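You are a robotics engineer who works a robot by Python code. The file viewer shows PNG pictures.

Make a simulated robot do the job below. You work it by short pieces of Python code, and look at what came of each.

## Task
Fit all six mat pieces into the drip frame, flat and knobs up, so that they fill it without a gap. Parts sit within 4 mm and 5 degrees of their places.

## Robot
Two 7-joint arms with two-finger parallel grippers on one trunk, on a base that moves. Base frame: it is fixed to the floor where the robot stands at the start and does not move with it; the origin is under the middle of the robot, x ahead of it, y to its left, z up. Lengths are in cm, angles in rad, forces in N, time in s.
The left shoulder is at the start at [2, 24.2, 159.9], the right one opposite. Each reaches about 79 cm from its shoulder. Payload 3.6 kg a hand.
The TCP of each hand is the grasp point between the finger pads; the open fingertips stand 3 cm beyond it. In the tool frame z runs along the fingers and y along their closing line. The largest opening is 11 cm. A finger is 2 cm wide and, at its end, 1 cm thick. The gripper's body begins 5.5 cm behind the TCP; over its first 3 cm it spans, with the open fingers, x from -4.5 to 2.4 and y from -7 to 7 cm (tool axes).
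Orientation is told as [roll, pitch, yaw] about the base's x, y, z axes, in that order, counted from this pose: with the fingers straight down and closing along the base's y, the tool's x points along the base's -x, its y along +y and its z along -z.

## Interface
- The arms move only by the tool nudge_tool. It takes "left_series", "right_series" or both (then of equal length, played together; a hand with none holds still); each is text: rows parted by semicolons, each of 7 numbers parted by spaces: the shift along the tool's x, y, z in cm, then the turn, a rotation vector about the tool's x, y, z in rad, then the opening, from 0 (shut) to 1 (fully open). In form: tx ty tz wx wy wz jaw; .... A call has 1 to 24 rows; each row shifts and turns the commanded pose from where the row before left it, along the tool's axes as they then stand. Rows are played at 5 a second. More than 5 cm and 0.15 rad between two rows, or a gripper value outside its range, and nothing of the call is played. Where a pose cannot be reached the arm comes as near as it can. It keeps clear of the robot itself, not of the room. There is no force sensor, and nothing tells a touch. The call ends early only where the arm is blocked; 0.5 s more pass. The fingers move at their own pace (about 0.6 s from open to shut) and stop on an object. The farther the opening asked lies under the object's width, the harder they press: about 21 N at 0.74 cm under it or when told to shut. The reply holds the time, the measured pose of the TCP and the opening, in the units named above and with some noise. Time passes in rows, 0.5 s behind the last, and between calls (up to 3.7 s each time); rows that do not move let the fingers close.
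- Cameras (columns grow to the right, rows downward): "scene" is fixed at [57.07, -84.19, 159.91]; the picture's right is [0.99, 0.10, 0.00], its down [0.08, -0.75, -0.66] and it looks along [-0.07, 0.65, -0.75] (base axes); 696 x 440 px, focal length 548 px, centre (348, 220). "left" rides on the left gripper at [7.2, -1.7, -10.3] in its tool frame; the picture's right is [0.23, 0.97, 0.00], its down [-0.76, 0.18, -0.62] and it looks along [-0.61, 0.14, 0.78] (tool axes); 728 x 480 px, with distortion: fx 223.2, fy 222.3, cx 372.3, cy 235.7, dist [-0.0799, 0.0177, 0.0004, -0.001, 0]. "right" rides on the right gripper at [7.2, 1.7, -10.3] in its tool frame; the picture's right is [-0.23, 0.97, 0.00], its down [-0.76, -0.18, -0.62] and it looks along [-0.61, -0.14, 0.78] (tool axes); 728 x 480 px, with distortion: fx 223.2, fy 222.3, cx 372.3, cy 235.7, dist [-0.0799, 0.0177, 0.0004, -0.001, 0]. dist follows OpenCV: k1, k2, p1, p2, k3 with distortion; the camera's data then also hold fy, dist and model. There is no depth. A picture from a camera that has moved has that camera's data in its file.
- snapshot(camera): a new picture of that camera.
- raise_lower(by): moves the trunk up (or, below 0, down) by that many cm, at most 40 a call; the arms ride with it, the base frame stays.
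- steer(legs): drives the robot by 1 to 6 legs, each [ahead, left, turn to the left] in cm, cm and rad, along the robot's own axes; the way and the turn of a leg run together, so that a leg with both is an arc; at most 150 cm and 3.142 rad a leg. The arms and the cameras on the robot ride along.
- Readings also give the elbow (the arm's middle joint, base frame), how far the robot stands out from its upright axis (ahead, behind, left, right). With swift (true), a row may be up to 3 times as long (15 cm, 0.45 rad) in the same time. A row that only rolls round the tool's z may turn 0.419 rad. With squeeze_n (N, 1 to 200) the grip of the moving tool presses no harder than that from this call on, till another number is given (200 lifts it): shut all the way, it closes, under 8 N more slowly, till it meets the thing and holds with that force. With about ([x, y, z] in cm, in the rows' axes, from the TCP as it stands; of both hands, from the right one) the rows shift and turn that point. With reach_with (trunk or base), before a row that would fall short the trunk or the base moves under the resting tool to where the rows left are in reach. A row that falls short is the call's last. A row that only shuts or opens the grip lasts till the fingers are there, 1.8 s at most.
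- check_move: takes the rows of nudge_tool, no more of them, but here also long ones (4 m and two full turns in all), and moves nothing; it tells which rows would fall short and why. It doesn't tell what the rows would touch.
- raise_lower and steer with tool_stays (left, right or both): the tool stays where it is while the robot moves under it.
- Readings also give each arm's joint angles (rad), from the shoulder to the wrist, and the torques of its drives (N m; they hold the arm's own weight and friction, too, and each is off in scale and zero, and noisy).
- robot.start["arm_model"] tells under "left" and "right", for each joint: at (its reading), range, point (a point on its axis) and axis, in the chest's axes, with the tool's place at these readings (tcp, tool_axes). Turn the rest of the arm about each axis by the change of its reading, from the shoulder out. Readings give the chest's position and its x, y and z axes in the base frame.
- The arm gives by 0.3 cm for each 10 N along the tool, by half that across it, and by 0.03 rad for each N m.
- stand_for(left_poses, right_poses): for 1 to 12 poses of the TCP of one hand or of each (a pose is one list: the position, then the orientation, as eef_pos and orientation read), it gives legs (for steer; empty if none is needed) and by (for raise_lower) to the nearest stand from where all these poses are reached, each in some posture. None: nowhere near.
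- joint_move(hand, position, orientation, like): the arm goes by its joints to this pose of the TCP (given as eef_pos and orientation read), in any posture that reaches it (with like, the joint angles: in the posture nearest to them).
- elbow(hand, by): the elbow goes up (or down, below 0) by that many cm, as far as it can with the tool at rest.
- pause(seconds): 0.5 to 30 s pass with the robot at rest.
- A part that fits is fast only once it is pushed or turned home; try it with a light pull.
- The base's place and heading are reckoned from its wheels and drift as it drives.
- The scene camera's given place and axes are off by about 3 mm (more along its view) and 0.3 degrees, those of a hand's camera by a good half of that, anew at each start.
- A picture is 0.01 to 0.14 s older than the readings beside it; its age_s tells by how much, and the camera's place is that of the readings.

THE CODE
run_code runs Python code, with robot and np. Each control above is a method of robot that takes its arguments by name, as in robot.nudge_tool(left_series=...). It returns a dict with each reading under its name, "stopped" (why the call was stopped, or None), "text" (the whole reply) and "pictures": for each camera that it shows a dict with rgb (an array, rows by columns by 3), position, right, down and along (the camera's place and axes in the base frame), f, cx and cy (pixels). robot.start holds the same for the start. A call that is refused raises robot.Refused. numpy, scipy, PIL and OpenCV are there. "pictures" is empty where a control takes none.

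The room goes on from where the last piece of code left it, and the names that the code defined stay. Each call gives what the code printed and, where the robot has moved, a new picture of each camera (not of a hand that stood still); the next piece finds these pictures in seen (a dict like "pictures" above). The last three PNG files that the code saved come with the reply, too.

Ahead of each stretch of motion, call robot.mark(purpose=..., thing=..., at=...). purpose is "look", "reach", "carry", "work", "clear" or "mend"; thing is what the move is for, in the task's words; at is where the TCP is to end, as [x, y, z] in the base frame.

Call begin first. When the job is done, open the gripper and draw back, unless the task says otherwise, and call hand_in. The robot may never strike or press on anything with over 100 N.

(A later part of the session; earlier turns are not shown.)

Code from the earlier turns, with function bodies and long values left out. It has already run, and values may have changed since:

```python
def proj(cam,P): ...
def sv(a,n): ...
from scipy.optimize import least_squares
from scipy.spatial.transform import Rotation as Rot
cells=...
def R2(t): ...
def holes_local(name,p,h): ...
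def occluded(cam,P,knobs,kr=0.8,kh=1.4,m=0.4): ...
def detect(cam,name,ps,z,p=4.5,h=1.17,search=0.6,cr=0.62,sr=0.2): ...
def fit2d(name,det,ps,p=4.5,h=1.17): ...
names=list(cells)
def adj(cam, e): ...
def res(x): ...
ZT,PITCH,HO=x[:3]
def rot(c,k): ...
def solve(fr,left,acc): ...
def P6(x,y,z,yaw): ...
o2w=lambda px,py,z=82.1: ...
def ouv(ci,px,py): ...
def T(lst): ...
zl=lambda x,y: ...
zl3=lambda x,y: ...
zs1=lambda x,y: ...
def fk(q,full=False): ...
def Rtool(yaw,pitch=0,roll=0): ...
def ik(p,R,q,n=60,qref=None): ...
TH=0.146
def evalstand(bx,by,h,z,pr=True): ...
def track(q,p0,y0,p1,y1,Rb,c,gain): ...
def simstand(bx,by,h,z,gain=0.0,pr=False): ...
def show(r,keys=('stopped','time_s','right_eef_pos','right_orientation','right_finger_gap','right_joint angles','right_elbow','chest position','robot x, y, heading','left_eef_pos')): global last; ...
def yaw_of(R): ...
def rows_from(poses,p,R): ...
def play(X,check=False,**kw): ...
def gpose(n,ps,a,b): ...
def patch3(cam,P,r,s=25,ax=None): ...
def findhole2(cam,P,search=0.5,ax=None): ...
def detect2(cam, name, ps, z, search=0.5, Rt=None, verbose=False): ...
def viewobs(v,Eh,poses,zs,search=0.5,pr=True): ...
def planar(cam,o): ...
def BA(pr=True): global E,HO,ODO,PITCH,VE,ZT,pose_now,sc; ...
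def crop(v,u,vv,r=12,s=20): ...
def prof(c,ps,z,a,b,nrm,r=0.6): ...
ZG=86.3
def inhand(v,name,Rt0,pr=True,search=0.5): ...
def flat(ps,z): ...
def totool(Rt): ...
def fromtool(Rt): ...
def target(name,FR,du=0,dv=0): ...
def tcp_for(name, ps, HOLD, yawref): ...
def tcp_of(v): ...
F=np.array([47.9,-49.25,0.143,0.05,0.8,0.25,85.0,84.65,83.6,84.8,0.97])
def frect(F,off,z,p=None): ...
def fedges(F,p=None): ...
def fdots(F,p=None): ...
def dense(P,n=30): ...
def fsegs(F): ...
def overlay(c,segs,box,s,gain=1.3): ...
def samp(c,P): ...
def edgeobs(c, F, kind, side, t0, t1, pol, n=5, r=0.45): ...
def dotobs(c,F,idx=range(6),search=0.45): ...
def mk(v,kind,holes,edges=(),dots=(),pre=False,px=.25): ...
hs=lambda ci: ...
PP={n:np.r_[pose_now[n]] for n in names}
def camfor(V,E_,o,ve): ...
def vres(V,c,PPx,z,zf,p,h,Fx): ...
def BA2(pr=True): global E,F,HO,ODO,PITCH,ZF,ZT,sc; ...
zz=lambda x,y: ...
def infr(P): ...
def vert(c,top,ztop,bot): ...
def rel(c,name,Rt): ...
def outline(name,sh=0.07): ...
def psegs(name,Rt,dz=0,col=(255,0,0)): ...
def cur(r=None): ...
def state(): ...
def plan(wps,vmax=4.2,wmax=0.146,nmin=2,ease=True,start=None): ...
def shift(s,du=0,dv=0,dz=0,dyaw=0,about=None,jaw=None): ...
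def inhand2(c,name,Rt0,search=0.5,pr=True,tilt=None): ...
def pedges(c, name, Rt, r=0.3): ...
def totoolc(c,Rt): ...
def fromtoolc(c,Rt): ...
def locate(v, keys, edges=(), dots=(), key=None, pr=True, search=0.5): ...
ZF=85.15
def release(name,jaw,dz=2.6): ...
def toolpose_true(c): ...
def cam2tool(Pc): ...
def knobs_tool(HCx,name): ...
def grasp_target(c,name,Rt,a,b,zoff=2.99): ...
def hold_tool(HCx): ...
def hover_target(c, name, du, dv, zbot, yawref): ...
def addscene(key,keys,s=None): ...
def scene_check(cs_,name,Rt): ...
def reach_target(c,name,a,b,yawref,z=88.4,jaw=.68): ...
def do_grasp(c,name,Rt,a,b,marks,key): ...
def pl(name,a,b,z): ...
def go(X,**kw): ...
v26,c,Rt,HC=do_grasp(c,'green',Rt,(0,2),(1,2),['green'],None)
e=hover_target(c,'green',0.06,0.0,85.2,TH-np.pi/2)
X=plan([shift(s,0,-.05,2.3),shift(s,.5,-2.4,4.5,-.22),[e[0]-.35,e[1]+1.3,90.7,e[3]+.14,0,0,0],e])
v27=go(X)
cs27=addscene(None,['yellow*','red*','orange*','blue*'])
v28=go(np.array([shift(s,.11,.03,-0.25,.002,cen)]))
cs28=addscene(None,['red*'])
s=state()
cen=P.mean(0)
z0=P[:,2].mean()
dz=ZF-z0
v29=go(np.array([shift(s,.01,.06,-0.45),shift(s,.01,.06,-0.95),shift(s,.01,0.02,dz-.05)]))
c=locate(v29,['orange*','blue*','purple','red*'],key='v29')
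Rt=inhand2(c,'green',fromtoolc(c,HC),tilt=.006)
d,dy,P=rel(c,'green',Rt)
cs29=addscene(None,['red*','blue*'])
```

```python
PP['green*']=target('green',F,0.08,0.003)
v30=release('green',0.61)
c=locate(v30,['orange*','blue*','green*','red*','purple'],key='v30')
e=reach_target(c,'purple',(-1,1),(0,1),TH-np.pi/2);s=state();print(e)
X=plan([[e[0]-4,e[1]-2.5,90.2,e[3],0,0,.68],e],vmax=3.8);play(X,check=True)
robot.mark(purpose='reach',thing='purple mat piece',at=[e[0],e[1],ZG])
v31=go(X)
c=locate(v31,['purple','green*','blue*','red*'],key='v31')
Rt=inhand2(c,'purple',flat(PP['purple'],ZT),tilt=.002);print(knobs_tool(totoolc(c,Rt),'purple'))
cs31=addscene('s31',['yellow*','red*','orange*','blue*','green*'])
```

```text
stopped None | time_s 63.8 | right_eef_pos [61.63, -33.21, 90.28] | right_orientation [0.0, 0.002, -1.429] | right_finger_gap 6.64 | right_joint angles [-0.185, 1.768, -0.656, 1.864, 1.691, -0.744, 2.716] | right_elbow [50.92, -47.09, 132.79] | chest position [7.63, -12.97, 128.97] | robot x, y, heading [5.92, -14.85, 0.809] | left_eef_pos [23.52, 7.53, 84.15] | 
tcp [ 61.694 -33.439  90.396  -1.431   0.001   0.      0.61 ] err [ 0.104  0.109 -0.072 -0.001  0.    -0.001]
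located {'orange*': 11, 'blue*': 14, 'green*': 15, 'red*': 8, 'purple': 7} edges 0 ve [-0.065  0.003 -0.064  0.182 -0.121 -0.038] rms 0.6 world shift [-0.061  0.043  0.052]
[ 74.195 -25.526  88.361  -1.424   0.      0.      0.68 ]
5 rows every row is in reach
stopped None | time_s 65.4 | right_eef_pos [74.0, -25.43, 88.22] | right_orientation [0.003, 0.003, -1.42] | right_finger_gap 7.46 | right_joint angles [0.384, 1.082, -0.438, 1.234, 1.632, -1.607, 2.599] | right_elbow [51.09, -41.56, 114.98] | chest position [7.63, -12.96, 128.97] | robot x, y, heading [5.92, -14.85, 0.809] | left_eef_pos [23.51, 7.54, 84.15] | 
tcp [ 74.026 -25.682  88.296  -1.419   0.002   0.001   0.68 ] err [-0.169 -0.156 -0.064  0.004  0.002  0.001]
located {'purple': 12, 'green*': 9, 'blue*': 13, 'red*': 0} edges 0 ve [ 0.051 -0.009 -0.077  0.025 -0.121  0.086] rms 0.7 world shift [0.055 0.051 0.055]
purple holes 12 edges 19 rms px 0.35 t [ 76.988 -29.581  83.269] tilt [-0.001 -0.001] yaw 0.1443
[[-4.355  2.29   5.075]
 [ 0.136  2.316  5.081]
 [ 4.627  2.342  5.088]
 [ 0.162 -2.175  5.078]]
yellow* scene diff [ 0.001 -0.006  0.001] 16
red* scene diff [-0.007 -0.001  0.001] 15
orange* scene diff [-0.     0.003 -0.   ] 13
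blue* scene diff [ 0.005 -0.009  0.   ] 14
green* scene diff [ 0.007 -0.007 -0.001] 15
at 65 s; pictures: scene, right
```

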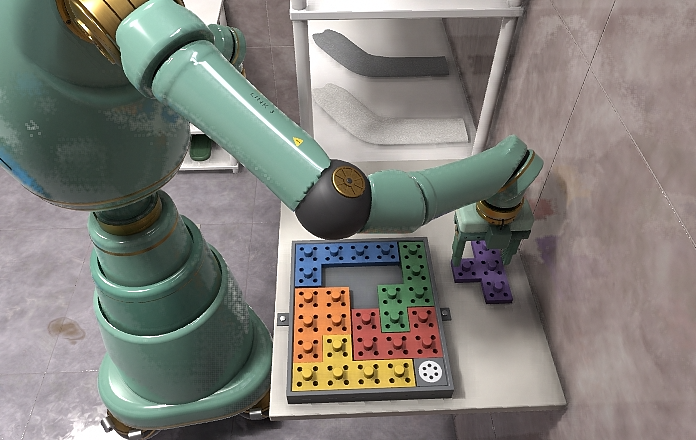

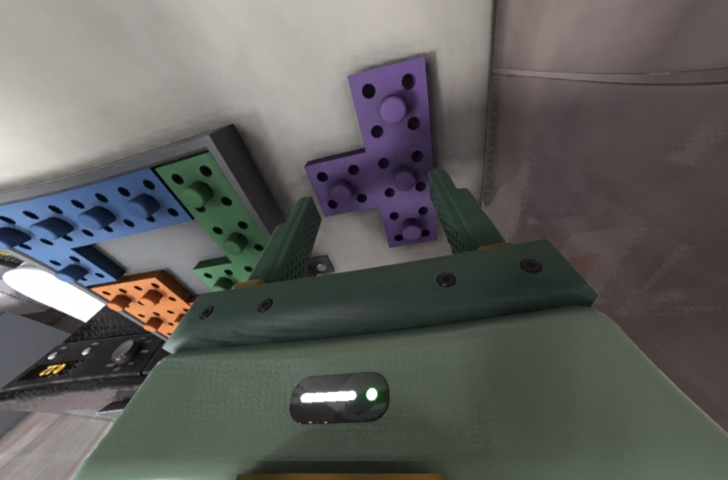

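```python
v32,c,Rt,HC=do_grasp(c,'purple',Rt,(-1,1),(0,1),['green*','blue*'],'v32')
assert 5.6<last['right_finger_gap']<6.1
e=hover_target(c,'purple',0.0,0.07,85.2,TH);s=state();print(e)
X=plan([shift(s,-.15,0,2.3),shift(s,-3.2,-.3,4.5,.18),[e[0]+1.8,e[1]+.6,90.7,e[3]-.14,0,0,0],e]);print(X[[0,1,2,-3,-2,-1]]);play(X,check=True)
robot.mark(purpose='carry',thing='purple mat piece',at=[e[0],e[1],87.9])
v33=go(X)
c=locate(v33,['red*','orange*','blue*','yellow*','green*'],key='v33')
Rt=inhand2(c,'purple',fromtoolc(c,HC),tilt=.006);d,dy,P=rel(c,'purple',Rt);rel(c,'purple',fromtoolc(c,HC))
cs33=addscene(None,['yellow*','red*','orange*','blue*','green*']);scene_check(cs33,'purple',Rt)
```

```text
move [ 0.086  0.173 -2.059 -0.006 -0.001 -0.001  0.   ]
stopped None | time_s 67.1 | right_eef_pos [74.24, -25.21, 86.17] | right_orientation [-0.006, -0.002, -1.427] | right_finger_gap 5.9 | right_joint angles [0.408, 1.028, -0.457, 1.164, 1.585, -1.583, 2.571] | right_elbow [51.02, -40.33, 113.6] | chest position [7.62, -12.96, 128.97] | robot x, y, heading [5.92, -14.85, 0.809] | left_eef_pos [23.51, 7.53, 84.15] | 
tcp [ 74.135 -25.449  86.277  -1.428  -0.002  -0.006   0.   ] err [ 0.024  0.06   0.04  -0.003 -0.002 -0.006]
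located {'green*': 6, 'blue*': 11} edges 0 ve [-0.021 -0.091 -0.157  0.081 -0.211 -0.039] rms 0.59 world shift [-0.007  0.171  0.064]
purple holes 10 edges 10 rms px 0.31 t [ 76.945 -29.547  83.27 ] tilt [ 0.    -0.001] yaw 0.1409
[[-4.622  2.221  3.08 ]
 [-0.131  2.223  3.056]
 [ 4.36   2.225  3.032]
 [-0.129 -2.268  3.071]]
[ 54.334 -32.375  89.371   0.144   0.      0.      0.   ]
[[ 73.971 -25.473  88.654  -1.428  -0.002  -0.006   0.   ]
 [ 71.783 -25.993  90.598  -1.3    -0.002  -0.006   0.   ]
 [ 69.792 -26.57   90.777  -1.162  -0.002  -0.006   0.   ]
 [ 56.878 -31.511  90.71   -0.056  -0.     -0.      0.   ]
 [ 55.142 -32.109  90.123   0.082   0.      0.      0.   ]
 [ 54.334 -32.375  89.371   0.144   0.      0.      0.   ]]
13 rows every row is in reach
stopped None | time_s 70.1 | right_eef_pos [54.44, -32.09, 89.49] | right_orientation [0.008, 0.003, 0.147] | right_finger_gap 5.9 | right_joint angles [-0.284, 1.815, -0.696, 2.103, 1.285, -0.642, 1.564] | right_elbow [51.53, -46.28, 133.7] | chest position [7.63, -13.0, 129.16] | robot x, y, heading [5.92, -14.85, 0.809] | left_eef_pos [23.53, 7.52, 84.16] | 
tcp [ 54.411 -32.169  89.614   0.144   0.009   0.003   0.   ] err [ 0.077  0.206  0.242 -0.     0.009  0.003]
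located {'red*': 7, 'orange*': 16, 'blue*': 10, 'yellow*': 15, 'green*': 2} edges 0 ve [-0.033 -0.011  0.017  0.093 -0.091  0.01 ] rms 0.58 world shift [-0.001 -0.033 -0.02 ]
purple holes 8 edges 12 rms px 0.18 t [ 58.631 -29.324  86.536] tilt [ 0.008 -0.005] yaw 1.714
purple offset u,v [0.072 0.069] yaw 0.0003 z [86.536 86.568 86.6   86.539]
purple offset u,v [0.082 0.063] yaw -0.0002 z [86.507 86.549 86.591 86.497]
yellow* scene diff [ 0.002 -0.006  0.001] 16
red* scene diff [-0.008 -0.001  0.001] 15
orange* scene diff [-0.004  0.006  0.   ] 13
blue* scene diff [-0.022 -0.006  0.014] 8
green* scene diff [ 0.015 -0.01  -0.001] 13
scene 3 0.019 purple offset u,v [0.061 0.047] yaw -0.0024 z [86.561 86.561 86.561 86.561]
at 70 s; pictures: scene, right
```

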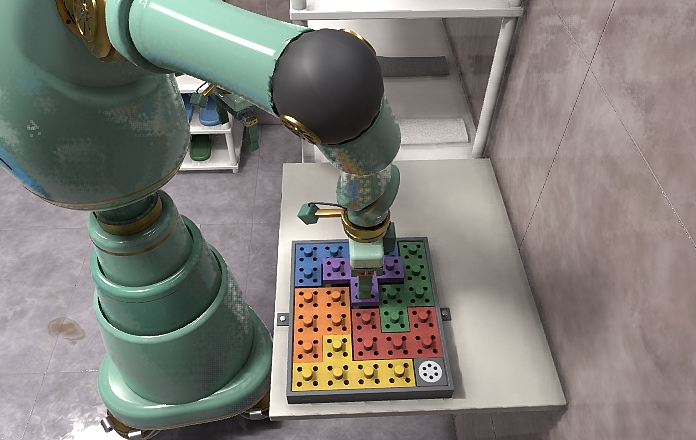

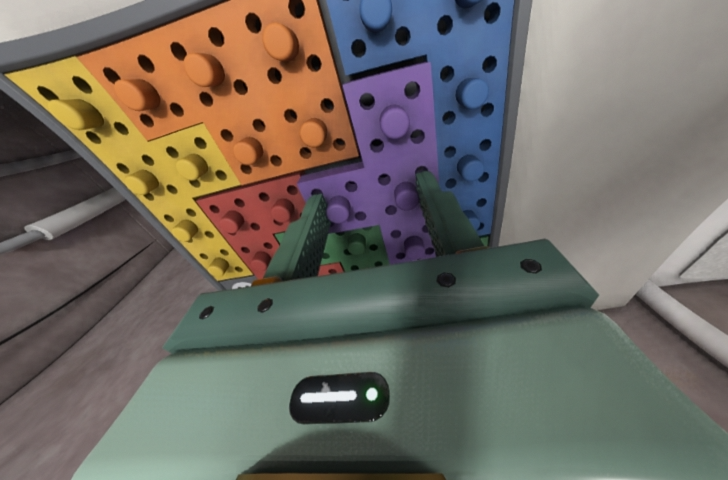

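```python
s=state();cen=P.mean(0);z0=P[:,2].mean();dz=ZF-z0
v34=go(np.array([shift(s,-.06,.0,-0.4),shift(s,-.06,.0,-1.0),shift(s,-.06,-0.02,dz-.05)]))
c=locate(v34,['red*','orange*','blue*','yellow*','green*'],key='v34')
Rt=inhand2(c,'purple',fromtoolc(c,HC),tilt=.006);d,dy,P=rel(c,'purple',Rt);print(totoolc(c,Rt)[1]-HC[1])
sv(overlay(c,[],(180,0,560,280),4.3,1.2),'z.png')
```

```text
stopped None | time_s 71.1 | right_eef_pos [54.26, -32.22, 87.84] | right_orientation [0.002, 0.005, 0.142] | right_finger_gap 5.9 | right_joint angles [-0.298, 1.738, -0.67, 2.061, 1.271, -0.695, 1.56] | right_elbow [51.27, -47.33, 131.35] | chest position [7.71, -13.02, 129.13] | robot x, y, heading [5.92, -14.85, 0.809] | left_eef_pos [23.42, 7.51, 84.18] | 
tcp [ 54.18  -32.286  87.915   0.141   0.001   0.003   0.   ] err [-0.175 -0.088  0.05  -0.003 -0.008  0.   ]
located {'red*': 7, 'orange*': 14, 'blue*': 9, 'yellow*': 14, 'green*': 3} edges 0 ve [ 0.032  0.124  0.096  0.173 -0.109 -0.048] rms 0.7 world shift [0.159 0.018 0.002]
purple holes 8 edges 12 rms px 0.19 t [ 58.548 -29.424  84.902] tilt [ 0.003 -0.003] yaw 1.7119
purple offset u,v [-0.027 -0.008] yaw -0.0019 z [84.902 84.913 84.923 84.898]
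[ 0.006  0.045 -0.091]
at 71 s; pictures: scene, right, z.png
```

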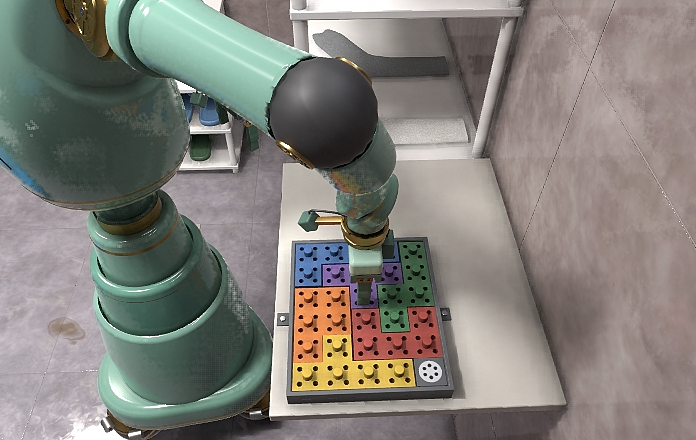

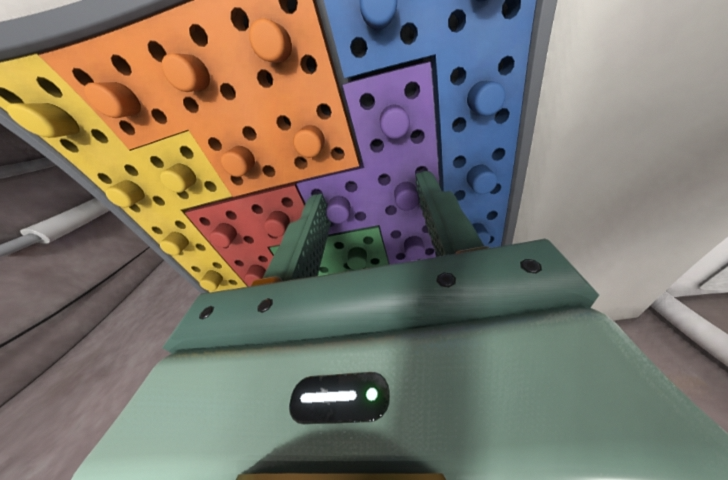

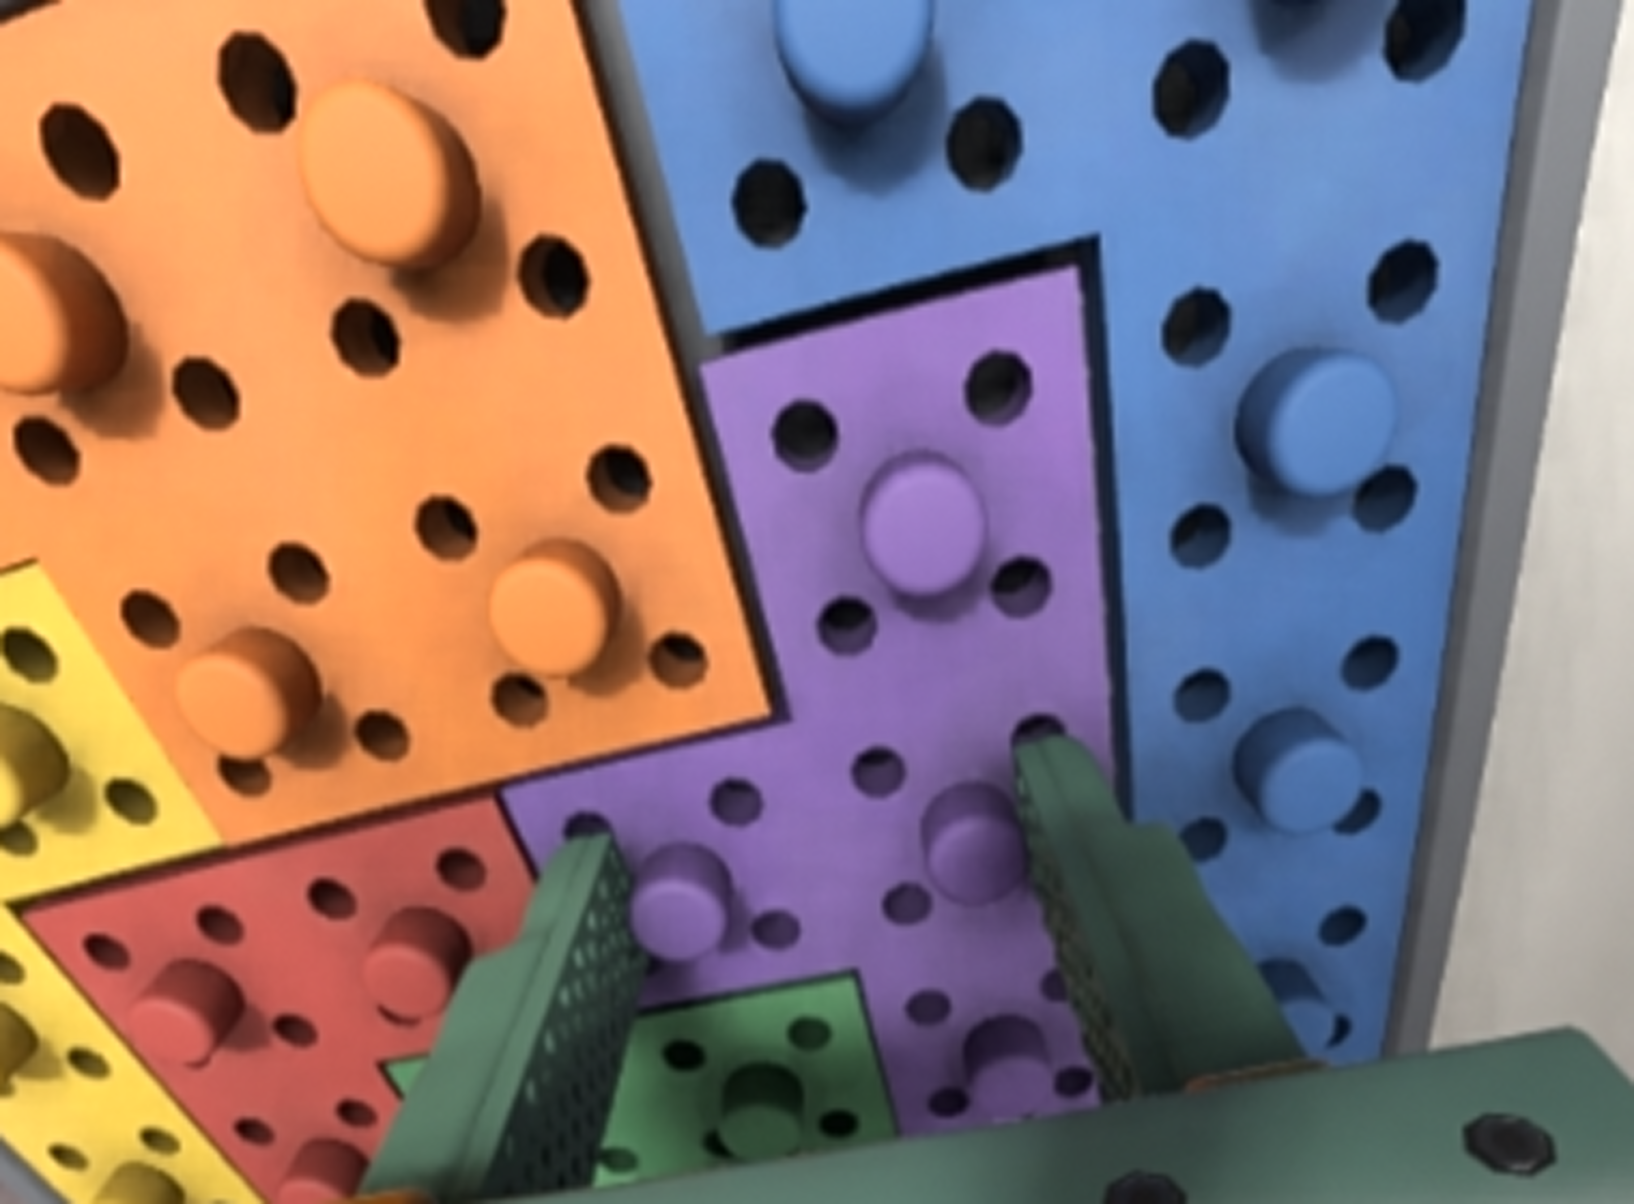

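```python
PP['purple*']=target('purple',F,-0.03,-0.01)
s=state();o=s.copy();o[6]=.64
robot.mark(purpose='clear',thing='purple mat piece',at=[56,-17,99])
X=plan([shift(o,0,0,2.4),shift(o,.2,3,7,jaw=.8),[56,-17,99,s[3],0,0,1]],start=o)
X=np.vstack([o,shift(o,0,0,1.0),X[0:]]);print(X)
v35=go(X)
keys=[n+'*' for n in names]
cs35=addscene('s35',keys)
c=locate(v35,keys,key='v35')
for n in names:
    k=n+'*';d=detect(cs35,n,PP[k],ZF,PITCH,HO,search=.35);ps,e_=fit2d(n,d,PP[k],PITCH,HO);print(len(d),np.median(e_).round(3),end=' ');rel(c,n,flat(ps,ZF))
for n in names:
    try: inhand2(c,n,flat(PP[n+'*'],ZF))
    except Exception as ex: print(n,'not seen well')
sv(overlay(cs35,[],(275,228,465,410),8,1.1),'z.png')
```

```text
[[ 54.18  -32.286  87.915   0.141   0.001   0.003   0.64 ]
 [ 54.18  -32.286  88.915   0.141   0.001   0.003   0.64 ]
 [ 54.18  -32.286  90.039   0.141   0.001   0.003   0.64 ]
 [ 54.042 -30.993  93.248   0.141   0.001   0.003   0.72 ]
 [ 53.975 -28.345  95.567   0.141   0.001   0.003   0.828]
 [ 54.296 -25.256  97.257   0.141   0.001   0.003   0.903]
 [ 54.881 -21.96   98.395   0.141   0.001   0.002   0.957]
 [ 55.63  -18.548  98.943   0.141   0.      0.001   0.991]
 [ 56.    -17.     99.      0.141   0.     -0.      1.   ]]
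stopped None | time_s 73.6 | right_eef_pos [56.28, -16.96, 98.69] | right_orientation [-0.003, -0.001, 0.146] | right_finger_gap 10.91 | right_joint angles [-0.702, 2.098, 0.124, 2.152, 1.754, -0.909, 1.752] | right_elbow [55.27, -36.93, 138.43] | chest position [7.71, -12.85, 129.08] | robot x, y, heading [5.92, -14.85, 0.809] | left_eef_pos [23.47, 7.5, 84.17] | 
tcp [ 56.23  -17.084  98.855   0.146  -0.003  -0.003   1.   ] err [ 0.23  -0.084 -0.145  0.005 -0.003 -0.003]
blue* scene diff [ 0.019 -0.006 -0.001] 14
green* scene diff [-0.026 -0.002  0.001] 15
yellow* scene diff [ 0.002 -0.006  0.001] 16
red* scene diff [-0.006 -0.003  0.001] 15
purple* scene diff [ 0.101  0.232 -0.006] 11
orange* scene diff [-0.     0.003 -0.   ] 13
located {'blue*': 14, 'green*': 12, 'yellow*': 11, 'red*': 15, 'purple*': 12, 'orange*': 13} edges 0 ve [ 0.159 -0.004 -0.042  0.006  0.001 -0.053] rms 1.34 world shift [-0.016  0.161  0.03 ]
14 0.015 blue offset u,v [-0.131  0.148] yaw -0.0006 z [84.862 84.862 84.862 84.862 84.862]
15 0.01 green offset u,v [0.064 0.003] yaw 0.0014 z [84.862 84.862 84.862 84.862 84.862]
16 0.013 yellow offset u,v [-0.13  -0.068] yaw 0.001 z [84.862 84.862 84.862 84.862 84.862]
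15 0.014 red offset u,v [ 0.063 -0.061] yaw -0.0004 z [84.862 84.862 84.862 84.862 84.862]
11 0.012 purple offset u,v [0.097 0.233] yaw -0.0062 z [84.862 84.862 84.862 84.862]
13 0.011 orange offset u,v [-0.079 -0.18 ] yaw 0.0001 z [84.862 84.862 84.862 84.862 84.862]
blue holes 14 edges 15 rms px 0.19 t [ 44.415 -26.771  84.763] tilt [-0.015  0.014] yaw -1.426
green holes 12 edges 6 rms px 0.19 t [ 62.468 -24.341  84.79 ] tilt [-0.002  0.005] yaw -3.0001
yellow holes 11 edges 13 rms px 0.07 t [ 47.69  -49.243  84.816] tilt [-0.001 -0.001] yaw -1.4267
red holes 15 edges 10 rms px 0.21 t [ 55.495 -39.029  84.816] tilt [-0.001  0.003] yaw -1.4288
purple holes 12 edges 18 rms px 0.13 t [ 58.634 -29.22   84.824] tilt [-0.004  0.003] yaw 1.7087
orange holes 13 edges 14 rms px 0.07 t [ 50.255 -35.322  84.874] tilt [-0.002 -0.001] yaw -2.9972
at 74 s; pictures: scene, right, z.png
```

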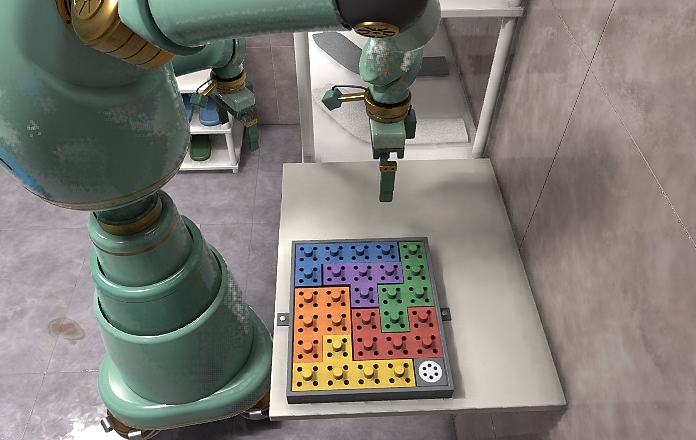

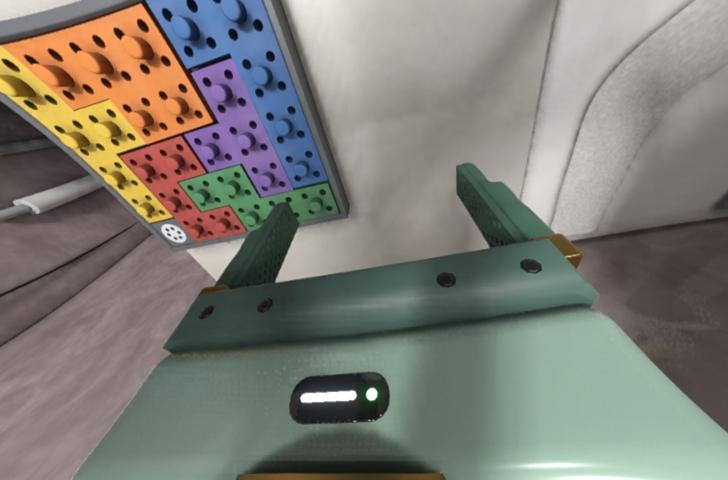

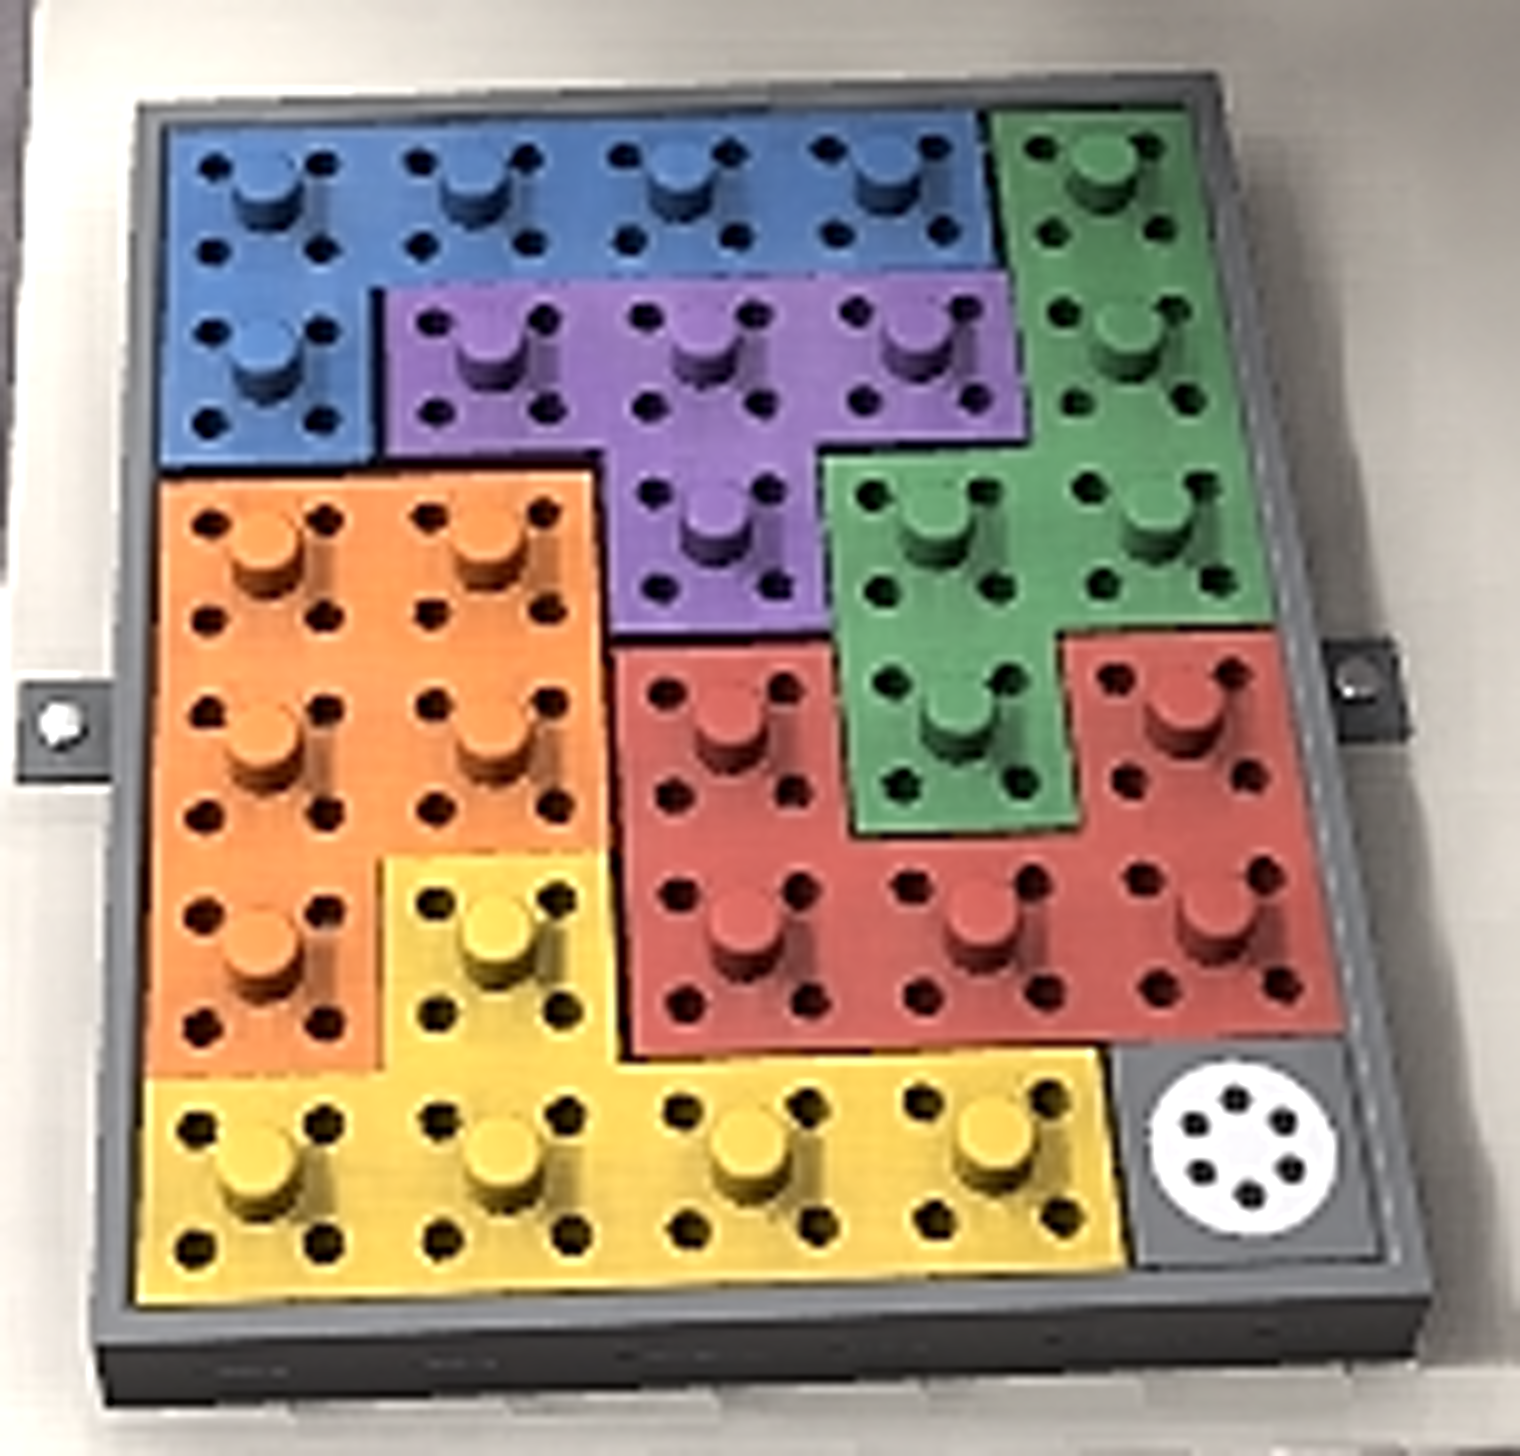

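```python
for n in names:
    k=n+'*';d=detect(cs35,n,PP[k],ZF,PITCH,HO,search=.35);PP[k],_=fit2d(n,d,PP[k],PITCH,HO)
c=locate(v35,[k for k in keys if k!='purple*'],[],[0,1,2,3,4,5])
for n in names:
    k=n+'*';L=np.c_[holes_local(n,PITCH,HO),np.zeros(4*len(cells[n]))];R,t=flat(PP[k],ZF)
    d1=detect(cs35,n,PP[k],ZF,PITCH,HO,search=.3);d2=detect2(c,n,PP[k],ZF,.3)
    def f(x):
        Q=L@(Rot.from_rotvec(x[3:]).as_matrix()@R).T+t+x[:3]
        return np.r_[(proj(cs35,Q[[q[0] for q in d1]])-[q[1] for q in d1]).ravel()/.12,(proj(c,Q[[q[0] for q in d2]])-[q[1] for q in d2]).ravel()/.25]
    x=least_squares(f,np.zeros(6),loss='soft_l1').x;R1=Rot.from_rotvec(x[3:]).as_matrix()@R
    dd,yy,P=rel(c,n,(R1,t+x[:3]));print('   off mm',(np.linalg.norm(dd)*10).round(1),'yaw deg',np.degrees(yy).round(2),'tilt deg',np.degrees(np.arccos(R1[2,2])).round(2))
print('drain dots z',F[9],'rim z',F[6])
```

```text
located {'blue*': 14, 'green*': 12, 'yellow*': 11, 'red*': 15, 'orange*': 13} edges 0 ve [ 0.184  0.027  0.008  0.091 -0.145 -0.013] rms 0.49 world shift [0.04  0.182 0.01 ]
blue offset u,v [-0.132  0.157] yaw -0.0008 z [84.848 84.849 84.851 84.853 84.855]
   off mm 2.0 yaw deg -0.05 tilt deg 0.03
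green offset u,v [ 0.063 -0.004] yaw 0.001 z [84.873 84.876 84.879 84.868 84.871]
   off mm 0.6 yaw deg 0.06 tilt deg 0.14
yellow offset u,v [-0.13  -0.068] yaw 0.0003 z [84.85  84.857 84.863 84.864 84.871]
   off mm 1.5 yaw deg 0.02 tilt deg 0.12
red offset u,v [ 0.062 -0.066] yaw -0.0011 z [84.862 84.862 84.868 84.873 84.872]
   off mm 0.9 yaw deg -0.06 tilt deg 0.07
purple offset u,v [0.097 0.232] yaw -0.0073 z [84.875 84.861 84.846 84.862]
   off mm 2.5 yaw deg -0.42 tilt deg 0.18
orange offset u,v [-0.079 -0.183] yaw 0.0002 z [84.868 84.861 84.87  84.863 84.865]
   off mm 2.0 yaw deg 0.01 tilt deg 0.09
drain dots z 84.92629369674063 rim z 85.01193731111883
at 74 s; pictures: none, as the robot has not moved
```

Request:
hand_in()

```text
Handed in.
```

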